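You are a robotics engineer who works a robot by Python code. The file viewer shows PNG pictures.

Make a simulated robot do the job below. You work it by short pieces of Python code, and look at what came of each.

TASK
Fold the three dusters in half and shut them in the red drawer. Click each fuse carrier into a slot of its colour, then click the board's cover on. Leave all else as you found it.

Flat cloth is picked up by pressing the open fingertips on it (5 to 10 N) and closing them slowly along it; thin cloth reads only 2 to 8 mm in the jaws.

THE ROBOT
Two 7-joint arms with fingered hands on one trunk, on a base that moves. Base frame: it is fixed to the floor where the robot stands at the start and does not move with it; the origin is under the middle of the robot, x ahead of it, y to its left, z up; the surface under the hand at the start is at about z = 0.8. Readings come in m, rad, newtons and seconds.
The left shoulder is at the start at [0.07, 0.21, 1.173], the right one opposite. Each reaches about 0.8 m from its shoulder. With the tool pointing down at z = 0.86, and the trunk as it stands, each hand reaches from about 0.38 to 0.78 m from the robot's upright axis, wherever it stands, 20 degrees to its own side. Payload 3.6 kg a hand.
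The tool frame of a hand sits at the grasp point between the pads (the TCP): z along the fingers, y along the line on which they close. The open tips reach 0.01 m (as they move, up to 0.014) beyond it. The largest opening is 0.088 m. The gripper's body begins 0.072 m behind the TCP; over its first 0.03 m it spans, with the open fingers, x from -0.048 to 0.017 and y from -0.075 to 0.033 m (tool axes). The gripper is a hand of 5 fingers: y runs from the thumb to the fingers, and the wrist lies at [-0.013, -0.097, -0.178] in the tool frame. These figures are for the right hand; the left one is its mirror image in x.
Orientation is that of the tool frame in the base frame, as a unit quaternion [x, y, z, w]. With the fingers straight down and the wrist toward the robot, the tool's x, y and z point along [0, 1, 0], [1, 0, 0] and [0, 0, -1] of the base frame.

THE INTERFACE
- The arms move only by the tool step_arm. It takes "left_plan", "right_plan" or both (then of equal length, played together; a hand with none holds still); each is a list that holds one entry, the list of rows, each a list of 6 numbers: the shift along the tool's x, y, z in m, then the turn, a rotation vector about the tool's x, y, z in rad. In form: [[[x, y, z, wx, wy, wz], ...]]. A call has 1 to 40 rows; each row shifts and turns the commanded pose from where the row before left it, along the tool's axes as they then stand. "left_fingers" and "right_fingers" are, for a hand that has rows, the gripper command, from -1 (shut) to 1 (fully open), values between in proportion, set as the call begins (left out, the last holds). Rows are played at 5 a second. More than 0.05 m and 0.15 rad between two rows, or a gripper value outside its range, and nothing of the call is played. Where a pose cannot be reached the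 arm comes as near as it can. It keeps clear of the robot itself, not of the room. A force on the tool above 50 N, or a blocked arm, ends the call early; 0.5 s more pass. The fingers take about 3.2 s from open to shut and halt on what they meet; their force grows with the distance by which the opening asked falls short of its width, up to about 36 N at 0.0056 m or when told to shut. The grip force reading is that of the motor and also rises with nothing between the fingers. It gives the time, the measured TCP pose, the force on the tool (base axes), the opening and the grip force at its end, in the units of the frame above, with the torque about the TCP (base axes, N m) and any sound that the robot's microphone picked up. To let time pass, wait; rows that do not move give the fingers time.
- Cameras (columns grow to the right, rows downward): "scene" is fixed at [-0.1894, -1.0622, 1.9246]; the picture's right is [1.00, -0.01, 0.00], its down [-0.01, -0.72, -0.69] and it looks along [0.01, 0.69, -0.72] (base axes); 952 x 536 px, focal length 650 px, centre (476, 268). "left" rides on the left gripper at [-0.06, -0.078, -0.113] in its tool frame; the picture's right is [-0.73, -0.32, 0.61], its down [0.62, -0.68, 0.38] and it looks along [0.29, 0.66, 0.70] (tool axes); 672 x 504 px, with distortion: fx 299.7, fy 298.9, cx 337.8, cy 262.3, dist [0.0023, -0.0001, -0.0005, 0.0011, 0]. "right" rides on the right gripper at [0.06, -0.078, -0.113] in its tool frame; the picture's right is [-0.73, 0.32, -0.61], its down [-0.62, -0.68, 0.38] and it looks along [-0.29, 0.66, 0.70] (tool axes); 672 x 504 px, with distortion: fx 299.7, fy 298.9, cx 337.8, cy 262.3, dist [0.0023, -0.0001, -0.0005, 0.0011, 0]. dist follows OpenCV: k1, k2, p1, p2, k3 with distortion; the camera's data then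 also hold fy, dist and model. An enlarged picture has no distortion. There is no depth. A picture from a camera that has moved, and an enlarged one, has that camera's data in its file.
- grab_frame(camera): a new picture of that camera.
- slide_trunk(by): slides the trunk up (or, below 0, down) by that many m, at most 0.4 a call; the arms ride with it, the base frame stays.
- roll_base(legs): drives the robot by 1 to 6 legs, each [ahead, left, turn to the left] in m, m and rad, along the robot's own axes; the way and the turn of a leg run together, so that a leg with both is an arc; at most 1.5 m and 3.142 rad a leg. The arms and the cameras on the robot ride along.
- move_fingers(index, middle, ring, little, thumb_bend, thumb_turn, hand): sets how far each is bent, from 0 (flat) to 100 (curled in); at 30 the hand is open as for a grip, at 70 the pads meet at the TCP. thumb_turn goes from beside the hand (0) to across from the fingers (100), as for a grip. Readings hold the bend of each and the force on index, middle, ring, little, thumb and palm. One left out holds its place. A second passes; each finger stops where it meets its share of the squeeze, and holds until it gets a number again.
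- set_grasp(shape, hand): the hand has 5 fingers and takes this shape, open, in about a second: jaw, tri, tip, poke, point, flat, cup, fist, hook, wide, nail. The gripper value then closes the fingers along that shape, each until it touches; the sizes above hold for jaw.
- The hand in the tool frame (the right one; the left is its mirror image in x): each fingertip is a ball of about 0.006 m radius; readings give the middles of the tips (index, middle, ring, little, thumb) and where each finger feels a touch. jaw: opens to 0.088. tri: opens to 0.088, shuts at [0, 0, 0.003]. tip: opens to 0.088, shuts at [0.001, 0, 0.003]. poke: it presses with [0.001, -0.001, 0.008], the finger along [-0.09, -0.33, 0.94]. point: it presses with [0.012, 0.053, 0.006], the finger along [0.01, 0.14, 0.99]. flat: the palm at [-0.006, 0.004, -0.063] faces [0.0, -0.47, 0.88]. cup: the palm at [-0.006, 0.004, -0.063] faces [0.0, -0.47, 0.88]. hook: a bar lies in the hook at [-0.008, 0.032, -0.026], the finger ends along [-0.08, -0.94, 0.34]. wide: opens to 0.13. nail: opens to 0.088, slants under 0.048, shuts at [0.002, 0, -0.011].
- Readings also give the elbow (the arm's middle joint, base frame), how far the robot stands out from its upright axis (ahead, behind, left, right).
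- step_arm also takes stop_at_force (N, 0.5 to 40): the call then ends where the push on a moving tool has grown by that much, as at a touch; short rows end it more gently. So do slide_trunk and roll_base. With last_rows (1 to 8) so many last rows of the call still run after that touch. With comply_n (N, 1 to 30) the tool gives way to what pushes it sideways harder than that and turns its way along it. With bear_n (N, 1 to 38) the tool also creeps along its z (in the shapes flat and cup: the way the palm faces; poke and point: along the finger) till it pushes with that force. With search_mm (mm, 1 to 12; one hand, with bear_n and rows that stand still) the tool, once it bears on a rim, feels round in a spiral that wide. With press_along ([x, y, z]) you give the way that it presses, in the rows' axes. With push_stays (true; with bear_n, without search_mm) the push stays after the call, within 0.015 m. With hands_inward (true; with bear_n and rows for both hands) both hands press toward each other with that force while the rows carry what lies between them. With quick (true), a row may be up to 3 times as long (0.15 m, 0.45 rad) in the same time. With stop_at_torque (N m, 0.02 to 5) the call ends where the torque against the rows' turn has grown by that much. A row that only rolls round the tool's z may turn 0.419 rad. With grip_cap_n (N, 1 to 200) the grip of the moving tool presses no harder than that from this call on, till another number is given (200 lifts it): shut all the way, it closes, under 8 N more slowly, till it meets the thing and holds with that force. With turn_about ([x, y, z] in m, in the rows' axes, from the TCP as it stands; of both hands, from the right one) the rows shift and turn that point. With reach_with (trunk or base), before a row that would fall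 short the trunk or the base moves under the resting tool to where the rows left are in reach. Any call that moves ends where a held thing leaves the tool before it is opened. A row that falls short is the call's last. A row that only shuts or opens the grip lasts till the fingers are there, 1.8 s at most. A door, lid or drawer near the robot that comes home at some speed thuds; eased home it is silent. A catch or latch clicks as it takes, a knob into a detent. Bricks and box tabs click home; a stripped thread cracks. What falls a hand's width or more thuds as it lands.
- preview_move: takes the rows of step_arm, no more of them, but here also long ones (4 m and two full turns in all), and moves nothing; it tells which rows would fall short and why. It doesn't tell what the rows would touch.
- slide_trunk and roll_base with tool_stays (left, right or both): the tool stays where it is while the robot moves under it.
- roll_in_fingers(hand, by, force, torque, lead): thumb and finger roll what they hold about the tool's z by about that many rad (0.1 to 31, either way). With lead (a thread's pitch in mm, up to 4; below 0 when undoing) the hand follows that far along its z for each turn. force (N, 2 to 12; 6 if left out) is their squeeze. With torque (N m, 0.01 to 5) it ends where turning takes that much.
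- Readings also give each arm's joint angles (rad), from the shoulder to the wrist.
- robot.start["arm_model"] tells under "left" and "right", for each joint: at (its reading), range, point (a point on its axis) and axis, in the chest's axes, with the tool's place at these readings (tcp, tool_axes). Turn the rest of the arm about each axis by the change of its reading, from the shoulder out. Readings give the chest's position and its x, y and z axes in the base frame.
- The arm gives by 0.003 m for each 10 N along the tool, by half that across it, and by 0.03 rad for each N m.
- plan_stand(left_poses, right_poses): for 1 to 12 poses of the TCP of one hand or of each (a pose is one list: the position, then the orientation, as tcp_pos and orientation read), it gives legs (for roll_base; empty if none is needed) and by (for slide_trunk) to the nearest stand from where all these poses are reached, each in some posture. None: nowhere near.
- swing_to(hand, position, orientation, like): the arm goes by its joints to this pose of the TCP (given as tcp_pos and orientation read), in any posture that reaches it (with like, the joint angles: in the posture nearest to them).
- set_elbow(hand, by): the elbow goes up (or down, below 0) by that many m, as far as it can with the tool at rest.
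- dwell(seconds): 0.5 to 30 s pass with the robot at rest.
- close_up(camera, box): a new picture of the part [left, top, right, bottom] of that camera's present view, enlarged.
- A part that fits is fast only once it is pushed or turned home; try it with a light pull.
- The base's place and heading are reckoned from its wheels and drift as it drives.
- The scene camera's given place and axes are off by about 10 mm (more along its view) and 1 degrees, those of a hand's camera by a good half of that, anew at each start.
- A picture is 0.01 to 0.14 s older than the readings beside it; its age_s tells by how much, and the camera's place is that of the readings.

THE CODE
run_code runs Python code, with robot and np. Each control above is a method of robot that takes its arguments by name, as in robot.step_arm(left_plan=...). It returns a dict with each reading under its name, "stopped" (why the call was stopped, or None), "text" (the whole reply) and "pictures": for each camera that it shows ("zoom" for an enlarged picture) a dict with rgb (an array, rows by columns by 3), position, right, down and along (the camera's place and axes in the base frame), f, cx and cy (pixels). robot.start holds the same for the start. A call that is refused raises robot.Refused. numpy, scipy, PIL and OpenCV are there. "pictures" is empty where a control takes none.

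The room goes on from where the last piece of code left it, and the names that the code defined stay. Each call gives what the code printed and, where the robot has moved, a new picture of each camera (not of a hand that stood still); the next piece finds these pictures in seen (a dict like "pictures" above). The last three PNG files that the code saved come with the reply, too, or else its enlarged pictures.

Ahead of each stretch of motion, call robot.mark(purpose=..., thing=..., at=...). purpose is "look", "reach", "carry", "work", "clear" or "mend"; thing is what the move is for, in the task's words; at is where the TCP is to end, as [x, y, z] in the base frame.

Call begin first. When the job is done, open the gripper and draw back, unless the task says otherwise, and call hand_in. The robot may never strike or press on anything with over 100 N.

Request:
begin()

```text
The code runs in /workdir/runs/start0.
t: 0.0
left_tcp_pos: [0.5685, -0.0114, 1.1337]
left_orientation: [0.707, 0.707, -0.001, -0.001]
left_contact_force: [0.0, 0.0, 0.0]
left_torque: [0.0, 0.0, 0.0]
left_opening: 0.0878
left_grip_force: 0.0
left_shape: jaw
left_bend: [30.0, 30.0, 30.0, 30.0, 30.0, 97.0]
left_finger forces: [0.0, 0.0, 0.1, 0.0, 0.1, 0.0]
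left_fingertips: [[-0.0051, 0.0491, 0.0028], [0.0088, 0.0501, 0.0028], [0.0233, 0.05, -0.0004], [0.035, 0.048, -0.0168], [0.0, -0.0499, 0.001]]
left_joint angles: [2.173, 0.243, -1.927, 1.536, 1.539, -1.203, 1.309]
left_elbow: [0.326, 0.257, 1.337]
right_tcp_pos: [0.3288, -0.3409, 0.8838]
right_orientation: [0.707, 0.707, -0.001, -0.002]
right_contact_force: [0.0, 0.0, 0.0]
right_torque: [0.0, 0.0, 0.0]
right_opening: 0.0878
right_grip_force: 0.0
right_shape: jaw
right_bend: [30.0, 30.0, 30.0, 30.0, 30.0, 97.0]
right_finger forces: [0.0, 0.1, 0.0, 0.0, 0.1, 0.0]
right_fingertips: [[0.0047, 0.0487, 0.002], [-0.0092, 0.0498, 0.0037], [-0.0234, 0.0504, 0.0001], [-0.0364, 0.0471, -0.0155], [0.0006, -0.0495, 0.0011]]
right_joint angles: [0.009, 1.965, -0.78, 2.513, 0.187, -0.635, 1.698]
right_elbow: [0.09, -0.501, 1.272]
trunk travel left (down, up): [-0.709, 0.231]
robot x, y, heading: [0.0007, 0.0025, -0.001]
stands out: [0.63, 0.27, 0.32, 0.58]
chest position: [0.0026, -0.0016, 1.173]
chest axes: [[1.0, 0.0, -0.0022], [0.0, 1.0, 0.0014], [0.0022, -0.0014, 1.0]]
at 0 s; pictures: scene, right, left
```

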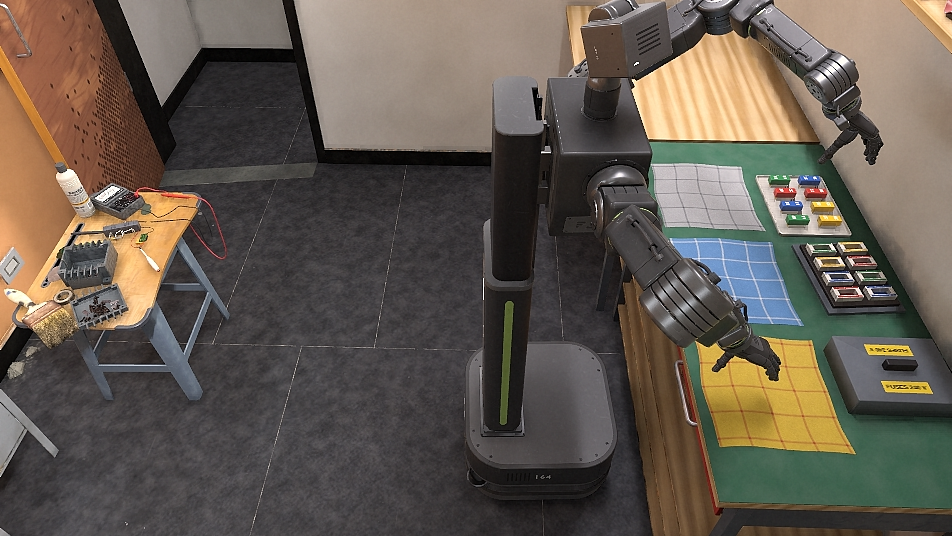

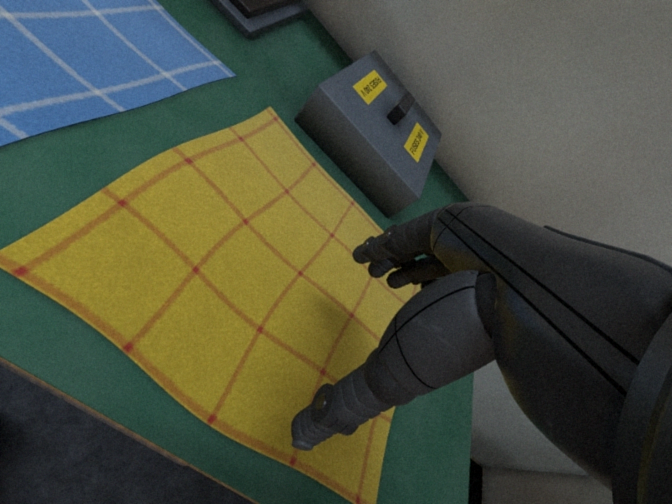

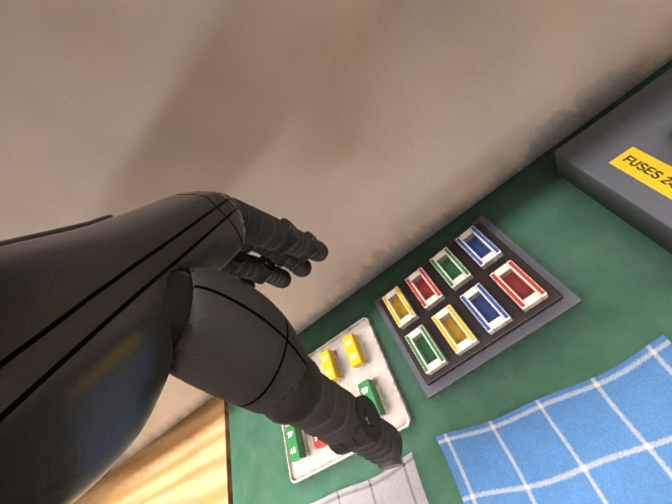

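```python
import json
print(robot.start.keys())
print(robot.start['arm_model'])
for k,v in robot.start['pictures'].items():
    print(k,{a:b for a,b in v.items() if a!='rgb'})
from PIL import Image
def cu(cam,box,name):
    r=robot.close_up(camera=cam,box=box)
    p=r['pictures']['zoom']
    Image.fromarray(p['rgb']).save(name+'.png')
    print(name,p['rgb'].shape,{a:b for a,b in p.items() if a!='rgb'})
    return p
z1=cu('scene',[740,160,930,330],'z1')
z2=cu('scene',[600,270,952,536],'z2')
z3=cu('scene',[620,130,860,340],'z3')
```

```text
dict_keys(['stopped', 'text', 't', 'left_tcp_pos', 'left_orientation', 'left_contact_force', 'left_torque', 'left_opening', 'left_grip_force', 'left_shape', 'left_bend', 'left_finger forces', 'left_fingertips', 'left_joint angles', 'left_elbow', 'right_tcp_pos', 'right_orientation', 'right_contact_force', 'right_torque', 'right_opening', 'right_grip_force', 'right_shape', 'right_bend', 'right_finger forces', 'right_fingertips', 'right_joint angles', 'right_elbow', 'trunk travel left (down, up)', 'robot x, y, heading', 'stands out', 'chest position', 'chest axes', 'pictures', 'arm_model'])
{'left': {'at': [2.17363, 0.2426, -1.92684, 1.53589, 1.53868, -1.20201, 1.30847], 'range': [[-1.15192, 2.96706], [-0.40143, 2.56563], [-2.56563, 2.56563], [0.03491, 2.51327], [-2.86234, 2.86234], [-1.41372, 1.41372], [-3.00197, 3.00197]], 'point': [[0.0674, 0.144, 0.0001], [0.0674, 0.2119, 0.0], [0.1409, 0.2341, 0.0508], [0.3235, 0.2593, 0.1647], [0.3847, 0.1833, 0.1681], [0.466, 0.0048, 0.1407], [0.4993, 0.0047, 0.0969]], 'axis': [[0.0, -1.0, 0.0014], [-0.5688, 0.0011, 0.8225], [-0.7984, -0.2409, -0.5519], [0.4643, 0.3372, -0.819], [-0.411, 0.9011, 0.138], [-0.7692, -0.2615, -0.583], [-0.6046, 0.0023, 0.7965]], 'slides': [False, False, False, False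, False, False, False], 'tcp': [0.5635, -0.0083, -0.0367], 'tool_axes': [[-0.0004, 1.0, -0.0032], [1.0, 0.0004, 0.0035], [0.0035, -0.0032, -1.0]]}, 'right': {'at': [0.00925, 1.96454, -0.78069, 2.5131, 0.1864, -0.63513, 1.69838], 'range': [[-1.15192, 2.96706], [-0.40143, 2.56563], [-2.56563, 2.56563], [0.03491, 2.51327], [-2.86234, 2.86234], [-1.41372, 1.41372], [-3.00197, 3.00197]], 'point': [[0.0674, -0.1408, 0.0005], [0.0674, -0.2087, 0.0006], [0.067, -0.2936, 0.036], [0.087, -0.4997, 0.1], [0.1435, -0.4671, 0.0273], [0.2278, -0.3509, -0.109], [0.2609, -0.3509, -0.1529]], 'axis': [[0.0, -1.0, 0.0014], [-0.9999, 0.0, -0.0115], [-0.0044, -0.9229, 0.3849], [0.6962, 0.2735, 0.6637], [0.4256, 0.5873, -0.6885], [0.7913, 0.1275, 0.598], [0.603, -0.0014, -0.7977]], 'slides': [False, False, False, False, False, False, False], 'tcp': [0.3249, -0.3385, -0.2867], 'tool_axes': [[0.0006, 1.0, -0.0013], [1.0, -0.0006, 0.0015], [0.0015, -0.0013, -1.0]]}}
scene {'position': array([-0.1894, -1.0622,  1.9246]), 'right': array([ 1.    , -0.0093,  0.    ]), 'down': array([-0.0067, -0.7205, -0.6934]), 'along': array([ 0.0064,  0.6933, -0.7206]), 'f': 650.4, 'cx': 476.0, 'cy': 268.0, 'age_s': 0.104}
right {'position': array([ 0.2525, -0.2797,  0.997 ]), 'right': array([ 0.3238, -0.7267,  0.6059]), 'down': array([-0.6826, -0.6229, -0.3822]), 'along': array([ 0.6552, -0.2898, -0.6976]), 'f': 299.7, 'cx': 337.8, 'cy': 262.3, 'fy': 298.9, 'dist': array([ 0.0023, -0.0001, -0.0005,  0.0011,  0.    ]), 'model': 'radial', 'age_s': 0.093}
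left {'position': array([ 0.4899, -0.071 ,  1.2477]), 'right': array([-0.3229, -0.7269, -0.6062]), 'down': array([-0.6815,  0.623 , -0.384 ]), 'along': array([ 0.6567,  0.2891, -0.6966]), 'f': 299.7, 'cx': 337.8, 'cy': 262.3, 'fy': 298.9, 'dist': array([ 0.0023, -0.0001, -0.0005,  0.0011,  0.    ]), 'model': 'radial', 'age_s': 0.105}
z1 (536, 952, 3) {'position': array([-0.1894, -1.0622,  1.9246]), 'right': array([ 1.    , -0.0093,  0.    ]), 'down': array([-0.0067, -0.7205, -0.6934]), 'along': array([ 0.0064,  0.6933, -0.7206]), 'f': 2050.7, 'cx': -548.8, 'cy': 340.5, 'age_s': 0.104}
z2 (536, 952, 3) {'position': array([-0.1894, -1.0622,  1.9246]), 'right': array([ 1.    , -0.0093,  0.    ]), 'down': array([-0.0067, -0.7205, -0.6934]), 'along': array([ 0.0064,  0.6933, -0.7206]), 'f': 1310.6, 'cx': -7.2, 'cy': -4.0, 'age_s': 0.104}
z3 (536, 952, 3) {'position': array([-0.1894, -1.0622,  1.9246]), 'right': array([ 1.    , -0.0093,  0.    ]), 'down': array([-0.0067, -0.7205, -0.6934]), 'along': array([ 0.0064,  0.6933, -0.7206]), 'f': 1660.1, 'cx': -197.8, 'cy': 352.2, 'age_s': 0.104}
at 0 s; pictures: z1.png, z2.png, z3.png
```

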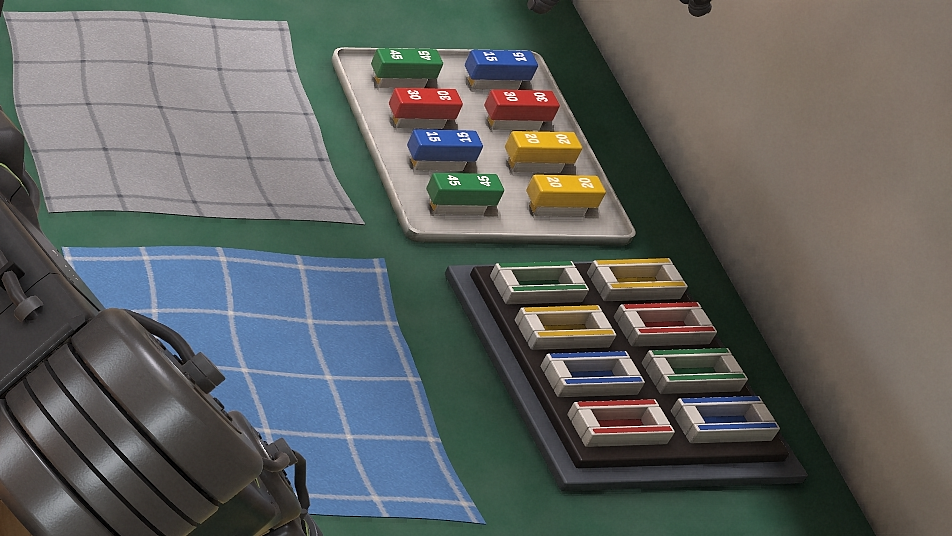

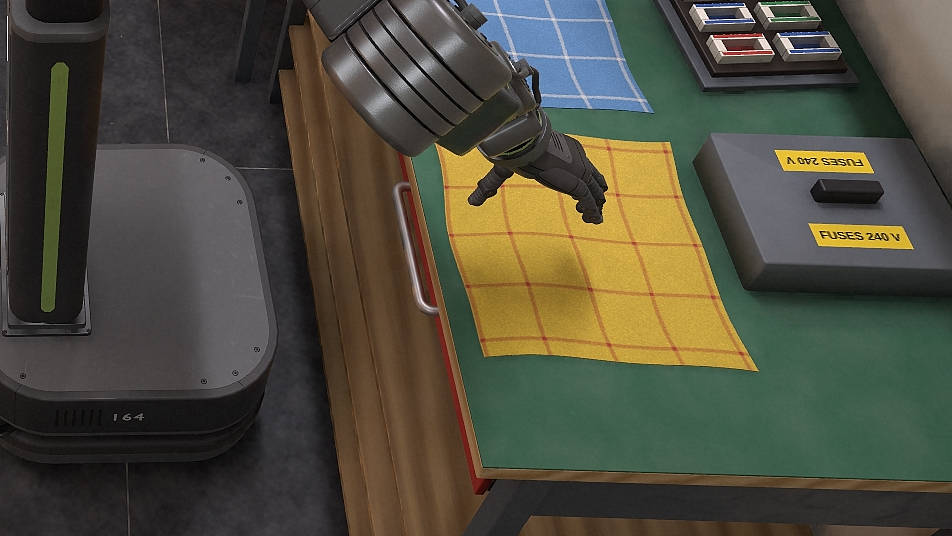

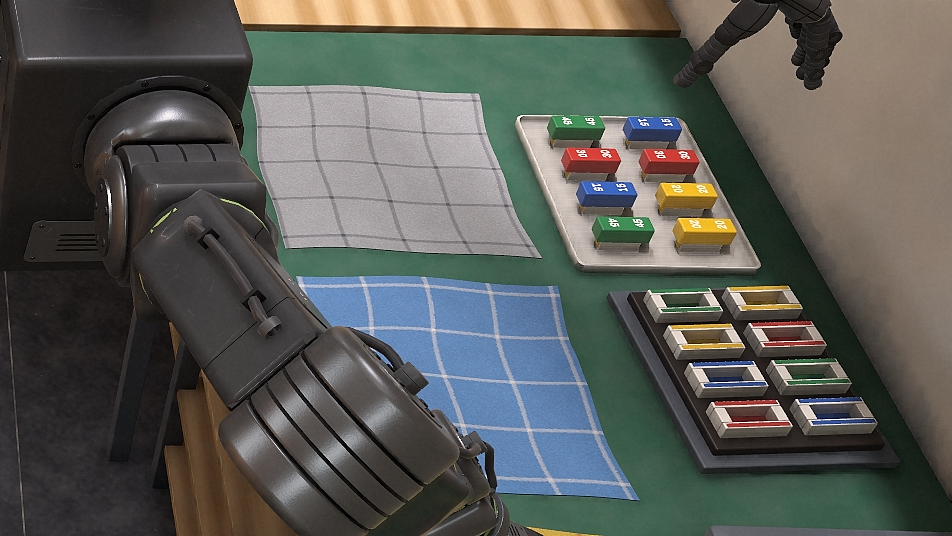

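```python
import cv2
from scipy.spatial.transform import Rotation as Rot
np.set_printoptions(precision=4,suppress=True)
def ray(p,u,v):
    if 'dist' in p and p.get('dist') is not None:
        K=np.array([[p['f'],0,p['cx']],[0,p.get('fy',p['f']),p['cy']],[0,0,1]])
        x,y=cv2.undistortPoints(np.array([[[u,v]]],float),K,np.array(p['dist'],float))[0,0]
    else:
        x=(u-p['cx'])/p['f']; y=(v-p['cy'])/p.get('fy',p['f'])
    d=np.array(p['along'])+x*np.array(p['right'])+y*np.array(p['down'])
    return np.array(p['position'],float),d/np.linalg.norm(d)
def onz(p,u,v,z=0.8):
    o,d=ray(p,u,v); return o+d*(z-o[2])/d[2]
def proj(p,X):
    X=np.array(X,float)-p['position']
    x=X@p['right']/(X@p['along']); y=X@p['down']/(X@p['along'])
    if 'dist' in p:
        k1,k2,p1,p2,k3=p['dist']; r2=x*x+y*y; s=1+k1*r2+k2*r2*r2
        x,y=x*s+2*p1*x*y+p2*(r2+2*x*x), y*s+p1*(r2+2*y*y)+2*p2*x*y
    return np.array([p['cx']+p['f']*x,p['cy']+p.get('fy',p['f'])*y])
def tri(*obs):
    A=np.zeros((3,3));b=np.zeros(3)
    rs=[ray(*o) for o in obs]
    for o,d in rs:
        M=np.eye(3)-np.outer(d,d);A+=M;b+=M@o
    X=np.linalg.solve(A,b)
    return X,[round(float(np.linalg.norm(np.cross(X-o,d))),4) for o,d in rs]
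S0=robot.start['pictures']['scene'];R0=robot.start['pictures']['right'];L0=robot.start['pictures']['left']
print('yellow far-left',tri((z2,669,142),(R0,271,107)))
print('blue far-right',tri((z2,653,112),(R0,235,75),(L0,665,336)))
print('blue far-left',tri((z1,385,259),(L0,437,436)))
print('grey far-right',tri((z1,364,223),(L0,412,453)))
print('board near-right',tri((z1,563,483),(L0,580,300)))
for n,p,pts in [('yellow',z2,[(437,145),(669,142),(757,371),(484,355)]),('blue',z3,[(297,277),(557,286),(639,500)]),('grey',z3,[(250,86),(478,94),(541,258),(286,247)]),
  ('table',z2,[(483,468),(412,160),(952,482)]),('tablefar',z3,[(687,38),(248,32),(952,470)]),('cover',z2,[(693,163),(745,290)]),('board',z1,[(446,268),(563,490),(806,483)])]:
    print(n,[onz(p,*q).round(3) for q in pts])
print([onz(R0,*q).round(3) for q in [(0,255),(271,107),(365,504)]])
z4=cu('scene',[610,300,790,536],'z4')
z5=cu('left',[360,200,600,410],'z5')
z6=cu('right',[280,30,480,230],'z6')
```

```text
yellow far-left (array([ 0.5355, -0.218 ,  0.8099]), [0.0048, 0.0048])
blue far-right (array([ 0.5329, -0.1763,  0.8089]), [0.0051, 0.0048, 0.0011])
blue far-left (array([0.55  , 0.0875, 0.8149]), [0.0006, 0.0006])
grey far-right (array([0.5471, 0.1298, 0.8142]), [0.0008, 0.0008])
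board near-right (array([ 0.5974, -0.1462,  0.8211]), [0.0001, 0.0001])
yellow [array([ 0.295, -0.207,  0.8  ]), array([ 0.546, -0.205,  0.8  ]), array([ 0.53 , -0.473,  0.8  ]), array([ 0.279, -0.454,  0.8  ])]
blue [array([0.308, 0.118, 0.8  ]), array([0.559, 0.103, 0.8  ]), array([ 0.544, -0.165,  0.8  ])]
grey [array([0.322, 0.426, 0.8  ]), array([0.571, 0.409, 0.8  ]), array([0.556, 0.143, 0.8  ]), array([0.306, 0.161, 0.8  ])]
table [array([ 0.249, -0.563,  0.8  ]), array([ 0.264, -0.226,  0.8  ]), array([ 0.657, -0.58 ,  0.8  ])]
tablefar [array([0.842, 0.511, 0.8  ]), array([0.34 , 0.528, 0.8  ]), array([ 0.831, -0.133,  0.8  ])]
cover [array([ 0.561, -0.233,  0.8  ]), array([ 0.554, -0.387,  0.8  ])]
board [array([0.605, 0.092, 0.8  ]), array([ 0.61 , -0.135,  0.8  ]), array([ 0.786, -0.13 ,  0.8  ])]
[array([ 0.296, -0.201,  0.8  ]), array([ 0.544, -0.219,  0.8  ]), array([ 0.28 , -0.457,  0.8  ])]
z4 (536, 952, 3) {'position': array([-0.1894, -1.0622,  1.9246]), 'right': array([ 1.    , -0.0093,  0.    ]), 'down': array([-0.0067, -0.7205, -0.6934]), 'along': array([ 0.0064,  0.6933, -0.7206]), 'f': 1477.2, 'cx': -32.7, 'cy': -72.7, 'age_s': 0.104}
z5 (506, 672, 3) {'position': array([ 0.4899, -0.071 ,  1.2477]), 'right': array([-0.3229, -0.7269, -0.6062]), 'down': array([-0.6815,  0.623 , -0.384 ]), 'along': array([ 0.6567,  0.2891, -0.6966]), 'f': 719.7, 'cx': -4.0, 'cy': 149.9, 'age_s': 0.105}
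z6 (506, 672, 3) {'position': array([ 0.2525, -0.2797,  0.997 ]), 'right': array([ 0.3238, -0.7267,  0.6059]), 'down': array([-0.6826, -0.6229, -0.3822]), 'along': array([ 0.6552, -0.2898, -0.6976]), 'f': 757.1, 'cx': 229.8, 'cy': 587.0, 'age_s': 0.093}
at 0 s; pictures: z4.png, z5.png, z6.png
```

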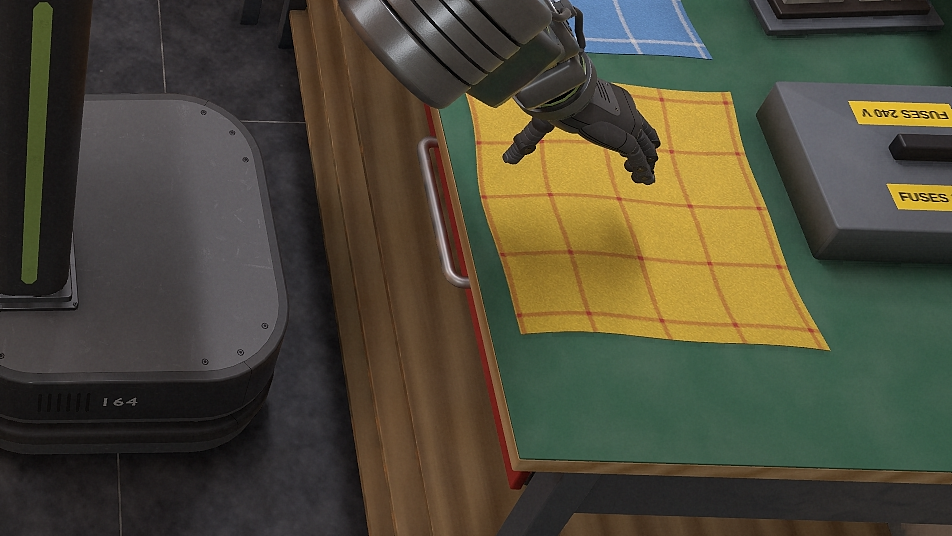

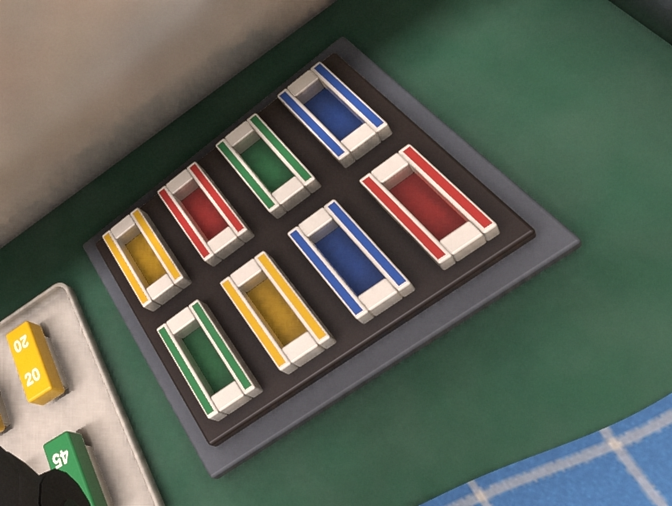

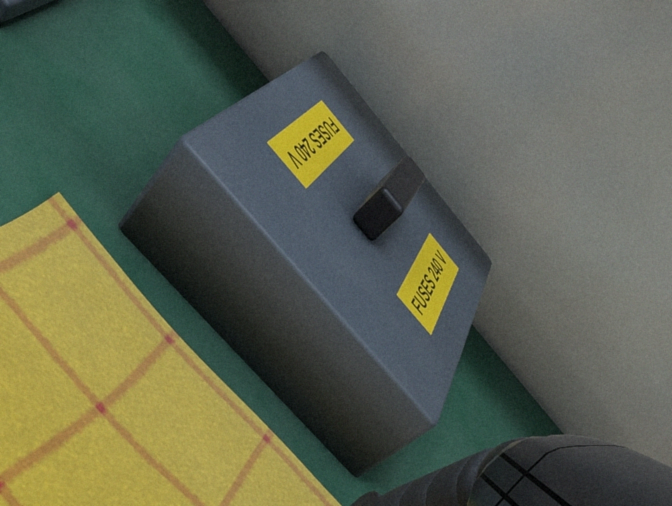

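```python
z7=cu('scene',[640,345,740,435],'z7')
z8=cu('scene',[670,460,790,536],'z8')
z9=cu('right',[0,220,400,504],'z9')
```

```text
z7 (536, 952, 3) {'position': array([-0.1894, -1.0622,  1.9246]), 'right': array([ 1.    , -0.0093,  0.    ]), 'down': array([-0.0067, -0.7205, -0.6934]), 'along': array([ 0.0064,  0.6933, -0.7206]), 'f': 3873.6, 'cx': -798.5, 'cy': -458.6, 'age_s': 0.104}
z8 (536, 952, 3) {'position': array([-0.1894, -1.0622,  1.9246]), 'right': array([ 1.    , -0.0093,  0.    ]), 'down': array([-0.0067, -0.7205, -0.6934]), 'along': array([ 0.0064,  0.6933, -0.7206]), 'f': 4587.2, 'cx': -1315.4, 'cy': -1354.1, 'age_s': 0.104}
z9 (506, 672, 3) {'position': array([ 0.2525, -0.2797,  0.997 ]), 'right': array([ 0.3238, -0.7267,  0.6059]), 'down': array([-0.6826, -0.6229, -0.3822]), 'along': array([ 0.6552, -0.2898, -0.6976]), 'f': 503.0, 'cx': 567.7, 'cy': 84.7, 'age_s': 0.093}
at 0 s; pictures: z7.png, z8.png, z9.png
```

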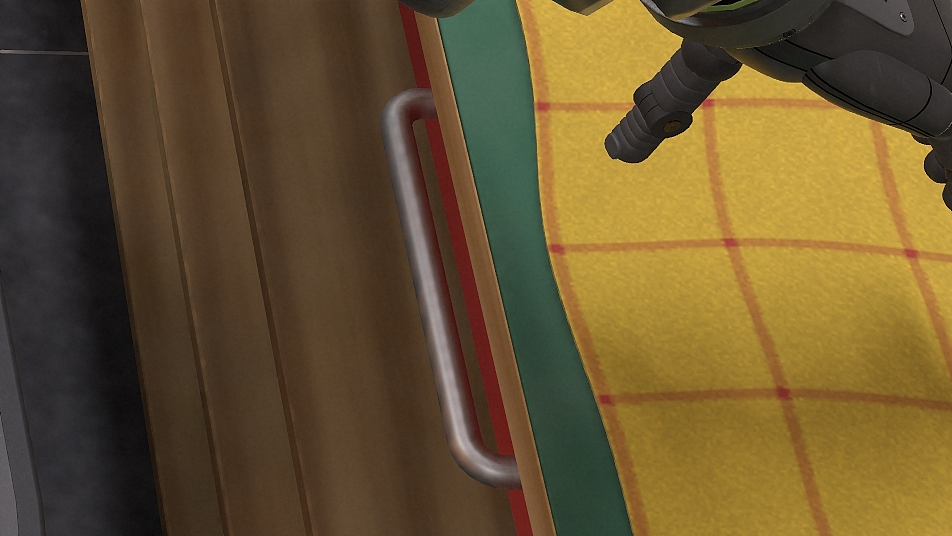

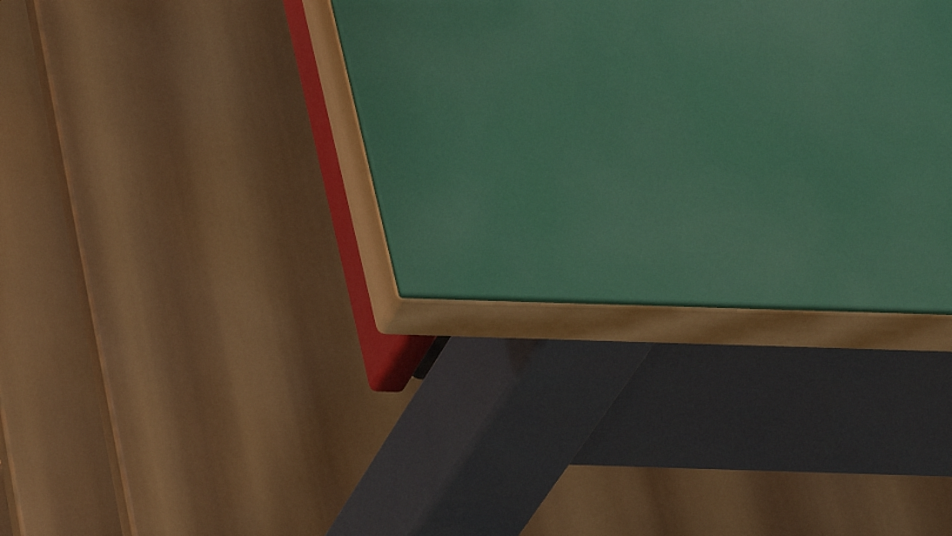

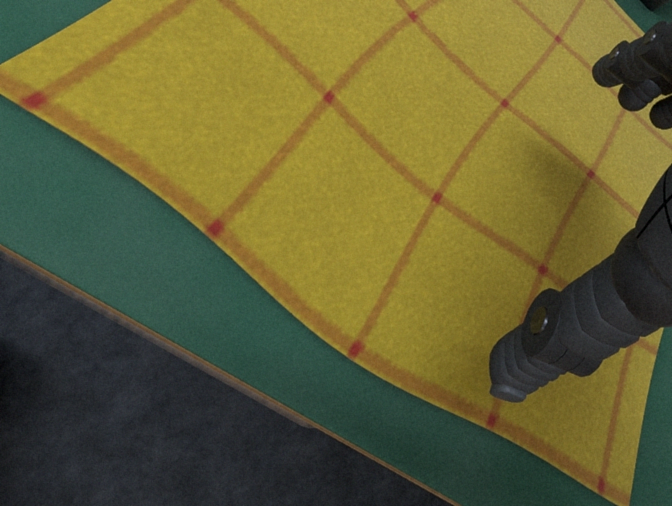

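```python
r=robot.close_up(camera='right',box=[10,360,230,504]); z10=r['pictures']['zoom']
Image.fromarray(np.clip(z10['rgb'].astype(float)*2.2,0,255).astype(np.uint8)).save('z10.png')
print([onz(z9,*q).round(3) for q in [(0,243),(460,505)]])
print([onz(z7,*q).round(3) for q in [(437,20),(556,535)]], onz(z8,400,296))
for z in (0.76,0.74,0.72,0.70,0.68,0.66):
    print(z,[onz(z7,*q,z).round(3) for q in [(398,108),(470,470),(432,100),(515,470)]],onz(z8,372,390,z).round(3))
for z in (0.79,0.78,0.77): print(z,onz(z8,382,333,z))
```

```text
[array([ 0.262, -0.236,  0.8  ]), array([ 0.255, -0.392,  0.8  ])]
[array([ 0.263, -0.223,  0.8  ]), array([ 0.254, -0.43 ,  0.8  ])] [ 0.2488 -0.5629  0.8   ]
0.76 [array([ 0.256, -0.233,  0.76 ]), array([ 0.247, -0.383,  0.76 ]), array([ 0.269, -0.23 ,  0.76 ]), array([ 0.262, -0.383,  0.76 ])] [ 0.25 -0.57  0.76]
0.74 [array([ 0.264, -0.219,  0.74 ]), array([ 0.254, -0.371,  0.74 ]), array([ 0.277, -0.216,  0.74 ]), array([ 0.27 , -0.371,  0.74 ])] [ 0.258 -0.562  0.74 ]
0.72 [array([ 0.271, -0.205,  0.72 ]), array([ 0.262, -0.359,  0.72 ]), array([ 0.285, -0.201,  0.72 ]), array([ 0.278, -0.359,  0.72 ])] [ 0.266 -0.553  0.72 ]
0.7 [array([ 0.279, -0.191,  0.7  ]), array([ 0.269, -0.348,  0.7  ]), array([ 0.293, -0.187,  0.7  ]), array([ 0.285, -0.348,  0.7  ])] [ 0.273 -0.545  0.7  ]
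0.68 [array([ 0.286, -0.176,  0.68 ]), array([ 0.277, -0.336,  0.68 ]), array([ 0.301, -0.173,  0.68 ]), array([ 0.293, -0.336,  0.68 ])] [ 0.281 -0.536  0.68 ]
0.66 [array([ 0.294, -0.162,  0.66 ]), array([ 0.284, -0.324,  0.66 ]), array([ 0.309, -0.158,  0.66 ]), array([ 0.301, -0.324,  0.66 ])] [ 0.288 -0.528  0.66 ]
0.79 [ 0.2455 -0.5681  0.79  ]
0.78 [ 0.2493 -0.5637  0.78  ]
0.77 [ 0.2532 -0.5594  0.77  ]
at 0 s; pictures: z10.png
```

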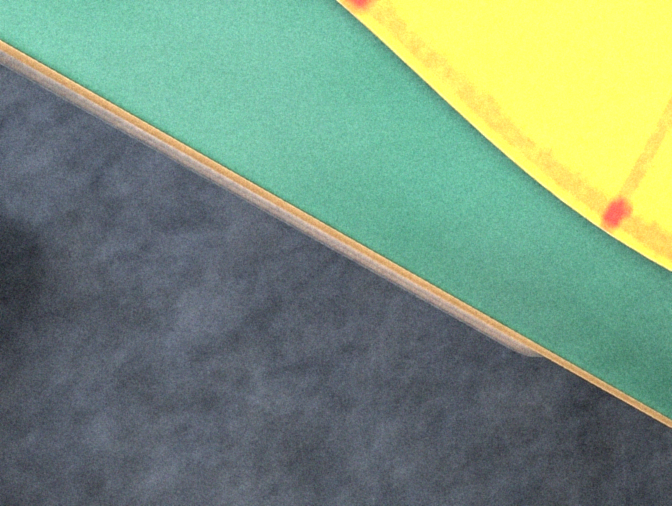

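```python
from scipy.optimize import least_squares
from scipy.spatial.transform import Slerp
AM=robot.start['arm_model']
def fk(hand,q):
    m=AM[hand]; R=np.eye(3); t=np.zeros(3); pts=[]
    for i in range(7):
        a=np.array(m['axis'][i]);a=a/np.linalg.norm(a); p=np.array(m['point'][i])
        pts.append(R@p+t)
        Ri=Rot.from_rotvec(a*(q[i]-m['at'][i])).as_matrix()
        t=R@(p-Ri@p)+t; R=R@Ri
    return R@np.array(m['tcp'])+t, R@np.array(m['tool_axes']).T, pts
DOWN=np.array([[0,1,0],[1,0,0],[0,0,-1.]]).T
def ori(yaw=0,tilt=0,roll=0):
    # yaw about base z (deg); tilt: fingers lean toward tool +y (deg); roll about tool y
    return Rot.from_euler('z',yaw,degrees=True).as_matrix()@Rot.from_euler('y',-tilt,degrees=True).as_matrix()@DOWN@Rot.from_euler('y',roll,degrees=True).as_matrix()
def ik(hand,p,R,q0=None,w=0.003):
    m=AM[hand]; rg=np.array(m['range']); mid=rg.mean(1); half=(rg[:,1]-rg[:,0])/2
    q0=np.clip(np.array(m['at']) if q0 is None else q0,rg[:,0]+1e-3,rg[:,1]-1e-3)
    def f(q):
        P,Rr,_=fk(hand,q)
        return np.r_[P-p,0.3*Rot.from_matrix(Rr@R.T).as_rotvec(),w*((q-mid)/half)**3]
    s=least_squares(f,q0,bounds=(rg[:,0],rg[:,1]))
    e=f(s.x)
    return s.x,np.linalg.norm(e[:3]),np.linalg.norm(e[3:6])/0.3,np.min(np.minimum(s.x-rg[:,0],rg[:,1]-s.x))
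ST=dict(robot.start)
def upd(r):
    ST.update({k:v for k,v in r.items() if k!='pictures'}); return r
def pose(h):
    return np.array(ST[h+'_tcp_pos'],float),Rot.from_quat(ST[h+'_orientation']).as_matrix()
def rows_from(p,R,poses):
    out=[]
    for P,Q in poses:
        out.append([float(x) for x in np.r_[R.T@(P-p),Rot.from_matrix(R.T@Q).as_rotvec()]]); p,R=P,Q
    return out
def quat(R): return [float(x) for x in Rot.from_matrix(R).as_quat()]
print(ori(0,65))
def chk(hand,P,R,base,dz=0):
    c=np.array([base[0],base[1],1.173+dz])
    best=None
    for q0 in (None,np.array([0.5,1.0,-0.5,1.8,0,0,1.5]) if hand=='right' else np.array([0.5,1.0,0.5,1.8,0,0,-1.5])):
        r=ik(hand,np.array(P)-c,R,q0)
        if best is None or (r[1]+r[2]*.3-0.01*r[3])<(best[1]+best[2]*.3-0.01*best[3]): best=r
    return best
for base,dz in [((-0.30,-0.15),0),((-0.30,-0.15),-0.1),((-0.30,-0.15),-0.2)]:
    print(base,dz)
    for n,h,P,R in [('handle','right',(0.268,-0.285,0.725),ori(-3,60)),('pulled','right',(0.0,-0.27,0.725),ori(-3,60)),
        ('yR','right',(0.41,-0.43,0.81),ori(-3)),('yL','left',(0.42,-0.24,0.81),ori(-3)),
        ('bR','right',(0.42,-0.125,0.81),ori(-3)),('bL','left',(0.43,0.065,0.81),ori(-3)),
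        ('dR','right',(0.07,-0.37,0.71),ori(-3)),('dL','left',(0.08,-0.18,0.71),ori(-3))]:
        q,e,er,mg=chk(h,P,R,base,dz); print(' ',n,q.round(2),round(e,4),round(er,3),round(mg,2),(fk(h,q)[2][3]+[base[0],base[1],1.173+dz]).round(2))
```

```text
[[ 0.      0.4226  0.9063]
 [ 1.      0.      0.    ]
 [ 0.      0.9063 -0.4226]]
(-0.3, -0.15) 0
  handle [ 0.26  0.3  -0.91  1.11 -1.74 -0.92  2.33] 0.0 0.0 0.5 [-0.14 -0.43  0.89]
  pulled [-0.47  0.39 -0.78  1.63 -2.12 -1.13  2.26] 0.0 0.0 0.29 [-0.35 -0.46  0.9 ]
  yR [ 1.11  0.46 -1.18  0.71  0.95 -0.75  0.38] 0.0 0.0 0.66 [ 0.03 -0.47  1.06]
  yL [ 1.2  -0.35 -1.28  0.2   0.63 -0.72  0.76] 0.0421 0.063 0.05 [ 0.03 -0.07  1.08]
  bR [ 1.2  -0.27 -1.25  0.2   0.63 -0.75  0.78] 0.022 0.034 0.13 [ 0.04 -0.25  1.08]
  bL [ 1.16  0.23 -1.13  0.44  0.99 -0.71  0.18] 0.0001 0.0 0.4 [0.05 0.11 1.06]
  dR [ 0.02  0.93 -0.84  2.08 -0.01 -1.05  1.21] 0.0 0.0 0.36 [-0.21 -0.59  0.97]
  dL [-0.12 -0.08 -0.68  1.78 -0.51 -1.21  0.64] 0.0 0.0 0.21 [-0.25  0.02  0.87]
(-0.3, -0.15) -0.1
  handle [ 0.13  0.36 -0.68  1.59 -1.51 -0.72  1.86] 0.0 0.0 0.69 [-0.17 -0.45  0.79]
  pulled [-0.58  0.51 -0.77  2.07 -1.97 -1.03  1.95] 0.0 0.0 0.38 [-0.37 -0.49  0.83]
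  yR [ 1.36  0.61 -1.45  0.96  1.12 -0.89  0.53] 0.0 0.0 0.53 [ 0.03 -0.51  1.02]
  yL [ 1.38 -0.37 -1.34  0.2   0.85 -0.88  0.68] 0.0232 0.041 0.03 [ 0.04 -0.08  1.03]
  bR [ 1.39 -0.28 -1.35  0.22  0.87 -0.92  0.71] 0.0037 0.007 0.12 [ 0.05 -0.25  1.03]
  bL [ 1.36  0.42 -1.42  0.8   1.14 -0.88  0.42] 0.0 0.0 0.53 [0.05 0.16 1.02]
  dR [ 0.7   1.2  -1.42  2.38  0.2  -1.22  1.48] 0.0001 0.0 0.14 [-0.14 -0.63  0.97]
  dL [ 1.62  0.02 -2.28  2.04  0.67 -1.31  2.32] 0.0 0.0 0.11 [0.08 0.05 1.07]
(-0.3, -0.15) -0.2
  handle [ 0.11  0.34 -0.53  1.92 -1.09 -0.68  1.32] 0.0 0.0 0.6 [-0.18 -0.45  0.68]
  pulled [-0.63  0.58 -0.8   2.44 -1.8  -0.98  1.59] 0.0001 0.0 0.07 [-0.37 -0.51  0.74]
  yR [ 1.62  0.64 -1.63  1.01  1.32 -0.99  0.52] 0.0 0.0 0.42 [ 0.03 -0.52  0.99]
  yL [ 1.57 -0.37 -1.41  0.2   1.05 -1.02  0.62] 0.0179 0.036 0.03 [ 0.04 -0.08  0.98]
  bR [ 1.59 -0.22 -1.53  0.35  1.14 -1.08  0.71] 0.0004 0.001 0.18 [ 0.06 -0.26  0.98]
  bL [ 1.61  0.46 -1.6   0.87  1.35 -0.98  0.43] 0.0 0.0 0.43 [0.06 0.17 0.98]
  dR [ 1.44  1.27 -1.84  2.51  0.59 -1.27  1.49] 0.0146 0.022 0.0 [-0.12 -0.64  0.95]
  dL [ 2.    0.01 -2.21  2.2   0.96 -1.2   2.33] 0.0 0.0 0.22 [0.05 0.04 1.09]
at 0 s; pictures: none, as the robot has not moved
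```

```python
for base,dz in [((-0.24,-0.04),0),((-0.24,-0.04),-0.08)]:
    print(base,dz)
    for n,h,P,R in [('handle','right',(0.268,-0.285,0.725),ori(-3,60)),('pulled','right',(0.0,-0.27,0.725),ori(-3,60)),('pulled45','right',(0.0,-0.27,0.725),ori(-3,45)),
        ('bR','right',(0.42,-0.125,0.81),ori(-3)),('bL','left',(0.43,0.065,0.81),ori(-3)),('bRup','right',(0.42,-0.125,0.95),ori(-3))]:
        q,e,er,mg=chk(h,P,R,base,dz); print(' ',n,q.round(2),round(e,4),round(er,3),round(mg,2),(fk(h,q)[2][3]+[base[0],base[1],1.173+dz]).round(2))
for base,dz in [((-0.26,-0.31),0),((-0.26,-0.31),-0.08),((-0.30,-0.31),-0.08)]:
    print(base,dz)
    for n,h,P,R in [('yR','right',(0.41,-0.43,0.81),ori(-3)),('yL','left',(0.42,-0.24,0.81),ori(-3)),('yLup','left',(0.42,-0.24,0.95),ori(-3)),('mLup','left',(0.2,-0.2,0.93),ori(-3)),
        ('dR','right',(0.07,-0.39,0.71),ori(-3)),('dL','left',(0.08,-0.20,0.71),ori(-3)),('dL20','left',(0.08,-0.20,0.71),ori(-3,20))]:
        q,e,er,mg=chk(h,P,R,base,dz); print(' ',n,q.round(2),round(e,4),round(er,3),round(mg,2),(fk(h,q)[2][3]+[base[0],base[1],1.173+dz]).round(2))
```

```text
(-0.24, -0.04) 0
  handle [ 0.06  0.59 -0.82  1.34 -1.78 -0.92  2.46] 0.0 0.0 0.49 [-0.14 -0.4   0.91]
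  pulled [-0.7   0.61 -0.62  1.67 -2.18 -1.22  2.52] 0.0 0.0 0.19 [-0.32 -0.41  0.96]
  pulled45 [-0.72  0.78 -0.69  1.91 -1.81 -1.08  2.25] 0.0 0.0 0.34 [-0.31 -0.45  0.98]
  bR [ 1.21  0.31 -1.56  1.09  0.71 -0.96  1.12] 0.0 0.0 0.46 [ 0.11 -0.32  1.07]
  bL [ 1.16  0.34 -1.46  1.05  0.75 -0.89  0.89] 0.0 0.0 0.53 [0.1  0.25 1.06]
  bRup [ 1.63  0.39 -1.83  1.3   1.09 -1.03  1.18] 0.0 0.0 0.38 [ 0.12 -0.34  1.19]
(-0.24, -0.04) -0.08
  handle [-0.09  0.66 -0.59  1.71 -1.61 -0.75  2.17] 0.0 0.0 0.66 [-0.17 -0.42  0.84]
  pulled [-0.86  0.76 -0.57  2.03 -2.07 -1.19  2.32] 0.0 0.0 0.22 [-0.33 -0.45  0.92]
  pulled45 [-0.85  0.94 -0.65  2.24 -1.68 -1.14  2.06] 0.0001 0.0 0.27 [-0.3  -0.49  0.95]
  bR [ 1.46  0.37 -1.75  1.25  0.93 -1.01  1.19] 0.0 0.0 0.4 [ 0.12 -0.33  1.06]
  bL [ 1.41  0.42 -1.65  1.21  0.95 -0.96  0.97] 0.0 0.0 0.46 [0.12 0.27 1.04]
  bRup [ 1.84  0.38 -1.91  1.31  1.3  -1.07  1.12] 0.0 0.0 0.35 [ 0.11 -0.34  1.16]
(-0.26, -0.31) 0
  yR [ 1.18  0.37 -1.5   1.07  0.73 -0.92  1.02] 0.0 0.0 0.49 [ 0.08 -0.6   1.06]
  yL [ 1.17  0.22 -1.45  0.91  0.75 -0.88  0.88] 0.0 0.0 0.53 [ 0.09 -0.06  1.06]
  yLup [ 1.57  0.32 -1.74  1.15  1.11 -1.    0.97] 0.0 0.0 0.42 [ 0.11 -0.03  1.17]
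  mLup [ 1.83  0.71 -2.1   2.23  0.81 -1.17  1.72] 0.0 0.0 0.24 [0.05 0.08 1.22]
  dR [-0.4   0.08 -0.48  2.09 -0.45 -1.13  0.57] 0.0 0.0 0.28 [-0.29 -0.53  0.88]
  dL [-0.36  0.22 -0.45  2.11 -0.26 -1.12  0.5 ] 0.0 0.0 0.3 [-0.27 -0.04  0.88]
  dL20 [-0.38  0.46 -0.68  2.05 -0.77 -0.83  1.12] 0.0 0.0 0.46 [-0.28  0.02  0.9 ]
(-0.26, -0.31) -0.08
  yR [ 1.43  0.44 -1.69  1.23  0.94 -0.99  1.09] 0.0 0.0 0.43 [ 0.09 -0.62  1.05]
  yL [ 1.4   0.3  -1.64  1.09  0.96 -0.96  0.96] 0.0 0.0 0.45 [ 0.1  -0.04  1.04]
  yLup [ 1.77  0.31 -1.82  1.16  1.32 -1.04  0.92] 0.0 0.0 0.37 [ 0.1  -0.03  1.15]
  mLup [ 2.1   0.71 -2.1   2.26  1.09 -1.15  1.63] 0.0 0.0 0.26 [0.03 0.08 1.21]
  dR [-0.45 -0.12 -0.42  2.33 -0.47 -1.32  0.28] 0.0001 0.0 0.1 [-0.3  -0.47  0.81]
  dL [-0.4  -0.   -0.33  2.35 -0.26 -1.34  0.19] 0.0001 0.0 0.07 [-0.29 -0.11  0.8 ]
  dL20 [-0.48  0.36 -0.54  2.33 -0.59 -0.94  0.74] 0.0 0.0 0.18 [-0.31 -0.01  0.82]
(-0.3, -0.31) -0.08
  yR [ 1.38  0.3  -1.57  0.92  0.97 -0.95  0.87] 0.0 0.0 0.47 [ 0.06 -0.58  1.04]
  yL [ 1.35  0.14 -1.48  0.72  0.98 -0.91  0.7 ] 0.0 0.0 0.5 [ 0.07 -0.09  1.03]
  yLup [ 1.68  0.18 -1.71  0.82  1.33 -1.04  0.69] 0.0 0.0 0.37 [ 0.07 -0.07  1.12]
  mLup [ 2.03  0.69 -2.05  2.1   1.11 -1.12  1.51] 0.0 0.0 0.29 [-0.    0.08  1.19]
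  dR [-0.31 -0.14 -0.38  2.23 -0.42 -1.36  0.26] 0.0001 0.0 0.06 [-0.3  -0.47  0.8 ]
  dL [ 1.09  0.78 -1.88  2.25  0.22 -1.38  1.72] 0.0001 0.0 0.04 [-0.02  0.1   0.98]
  dL20 [-0.37  0.3  -0.49  2.26 -0.47 -0.95  0.65] 0.0 0.0 0.25 [-0.31 -0.02  0.81]
at 0 s; pictures: none, as the robot has not moved
```

```python
robot.mark(purpose='reach',thing='red drawer',at=[0.08,-0.38,0.884])
r=upd(robot.roll_base(legs=[[-0.25,-0.04,0.0]]))
print(r['text'])
```

```text
t: 2.6
left_tcp_pos: [0.3172, -0.0509, 1.133]
left_orientation: [0.707, 0.707, -0.001, -0.001]
left_contact_force: [-0.2, 0.0, -0.2]
left_torque: [-0.01, -0.02, 0.04]
left_opening: 0.0878
left_grip_force: 0.1
left_shape: jaw
left_bend: [30.0, 30.0, 30.0, 30.0, 30.0, 97.0]
left_finger forces: [0.1, 0.0, 0.1, 0.0, 0.0, 0.0]
left_fingertips: [[-0.0051, 0.0491, 0.0028], [0.0088, 0.0501, 0.0028], [0.0233, 0.05, -0.0004], [0.035, 0.048, -0.0168], [0.0, -0.0499, 0.001]]
left_joint angles: [2.173, 0.243, -1.927, 1.534, 1.539, -1.203, 1.307]
left_elbow: [0.075, 0.218, 1.337]
right_tcp_pos: [0.0776, -0.3804, 0.8837]
right_orientation: [0.707, 0.707, -0.001, -0.002]
right_contact_force: [0.6, 0.8, 0.4]
right_torque: [-0.08, 0.11, -0.04]
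right_opening: 0.0878
right_grip_force: 0.2
right_shape: jaw
right_bend: [30.0, 30.0, 30.0, 30.0, 30.0, 97.0]
right_finger forces: [0.0, 0.0, 0.0, 0.0, 0.1, 0.0]
right_fingertips: [[0.0047, 0.0487, 0.002], [-0.0092, 0.0498, 0.0037], [-0.0234, 0.0504, 0.0001], [-0.0364, 0.0471, -0.0155], [0.0006, -0.0495, 0.0011]]
right_joint angles: [0.007, 1.965, -0.777, 2.512, 0.19, -0.634, 1.696]
right_elbow: [-0.162, -0.541, 1.272]
trunk travel left (down, up): [-0.709, 0.231]
robot x, y, heading: [-0.253, -0.0417, 0.003]
stands out: [0.63, 0.27, 0.32, 0.58]
chest position: [-0.2487, -0.0413, 1.173]
chest axes: [[1.0, 0.0002, -0.0028], [-0.0002, 1.0, 0.0013], [0.0028, -0.0013, 1.0]]
at 3 s; pictures: scene, right, left
```

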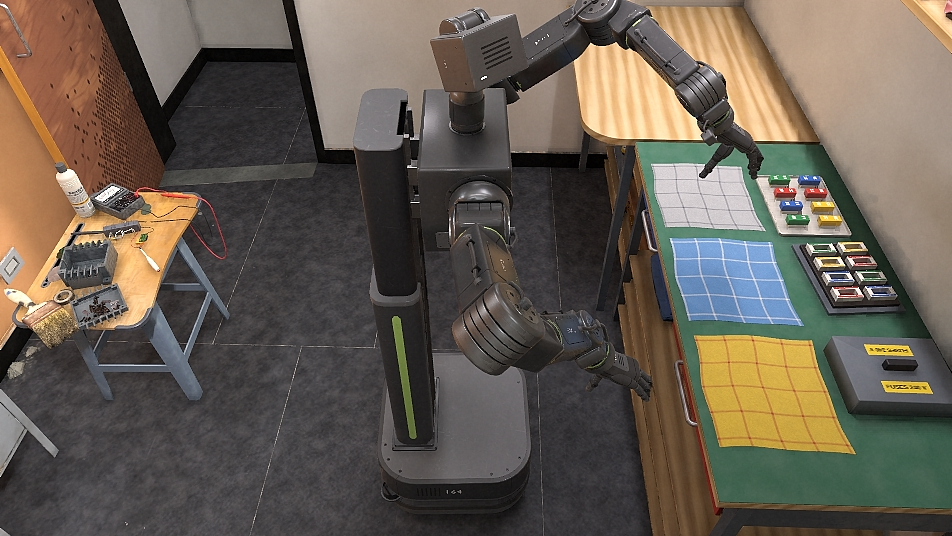

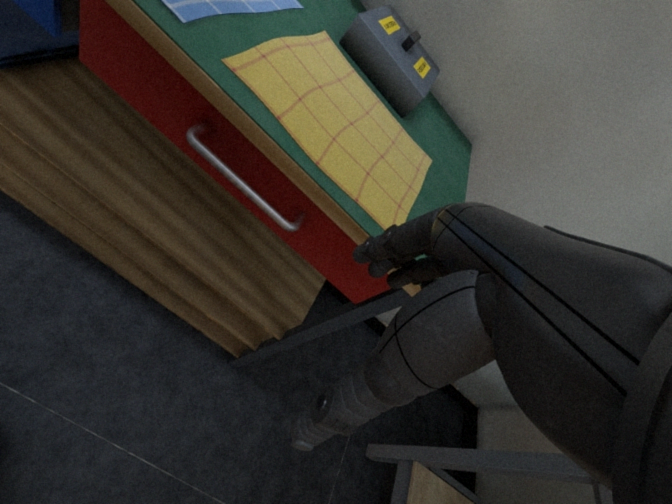

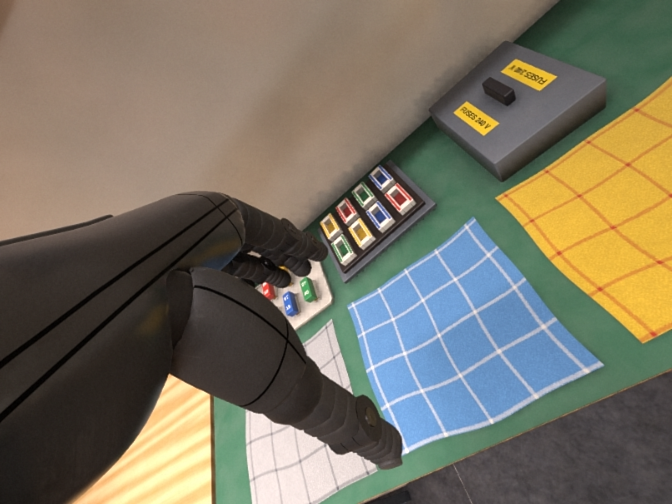

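```python
S1,R1,L1=seen['scene'],seen['right'],seen['left']
def cu(cam,box,name,gain=1.0):
    r=robot.close_up(camera=cam,box=box)
    p=r['pictures']['zoom']
    Image.fromarray(np.clip(p['rgb'].astype(float)*gain,0,255).astype(np.uint8)).save(name+'.png')
    return p
a1=cu('right',[60,10,400,310],'a1',1.8)
a2=cu('scene',[620,150,900,470],'a2')
a3=cu('left',[320,140,672,460],'a3')
```

```text
at 3 s; pictures: a1.png, a2.png, a3.png
```

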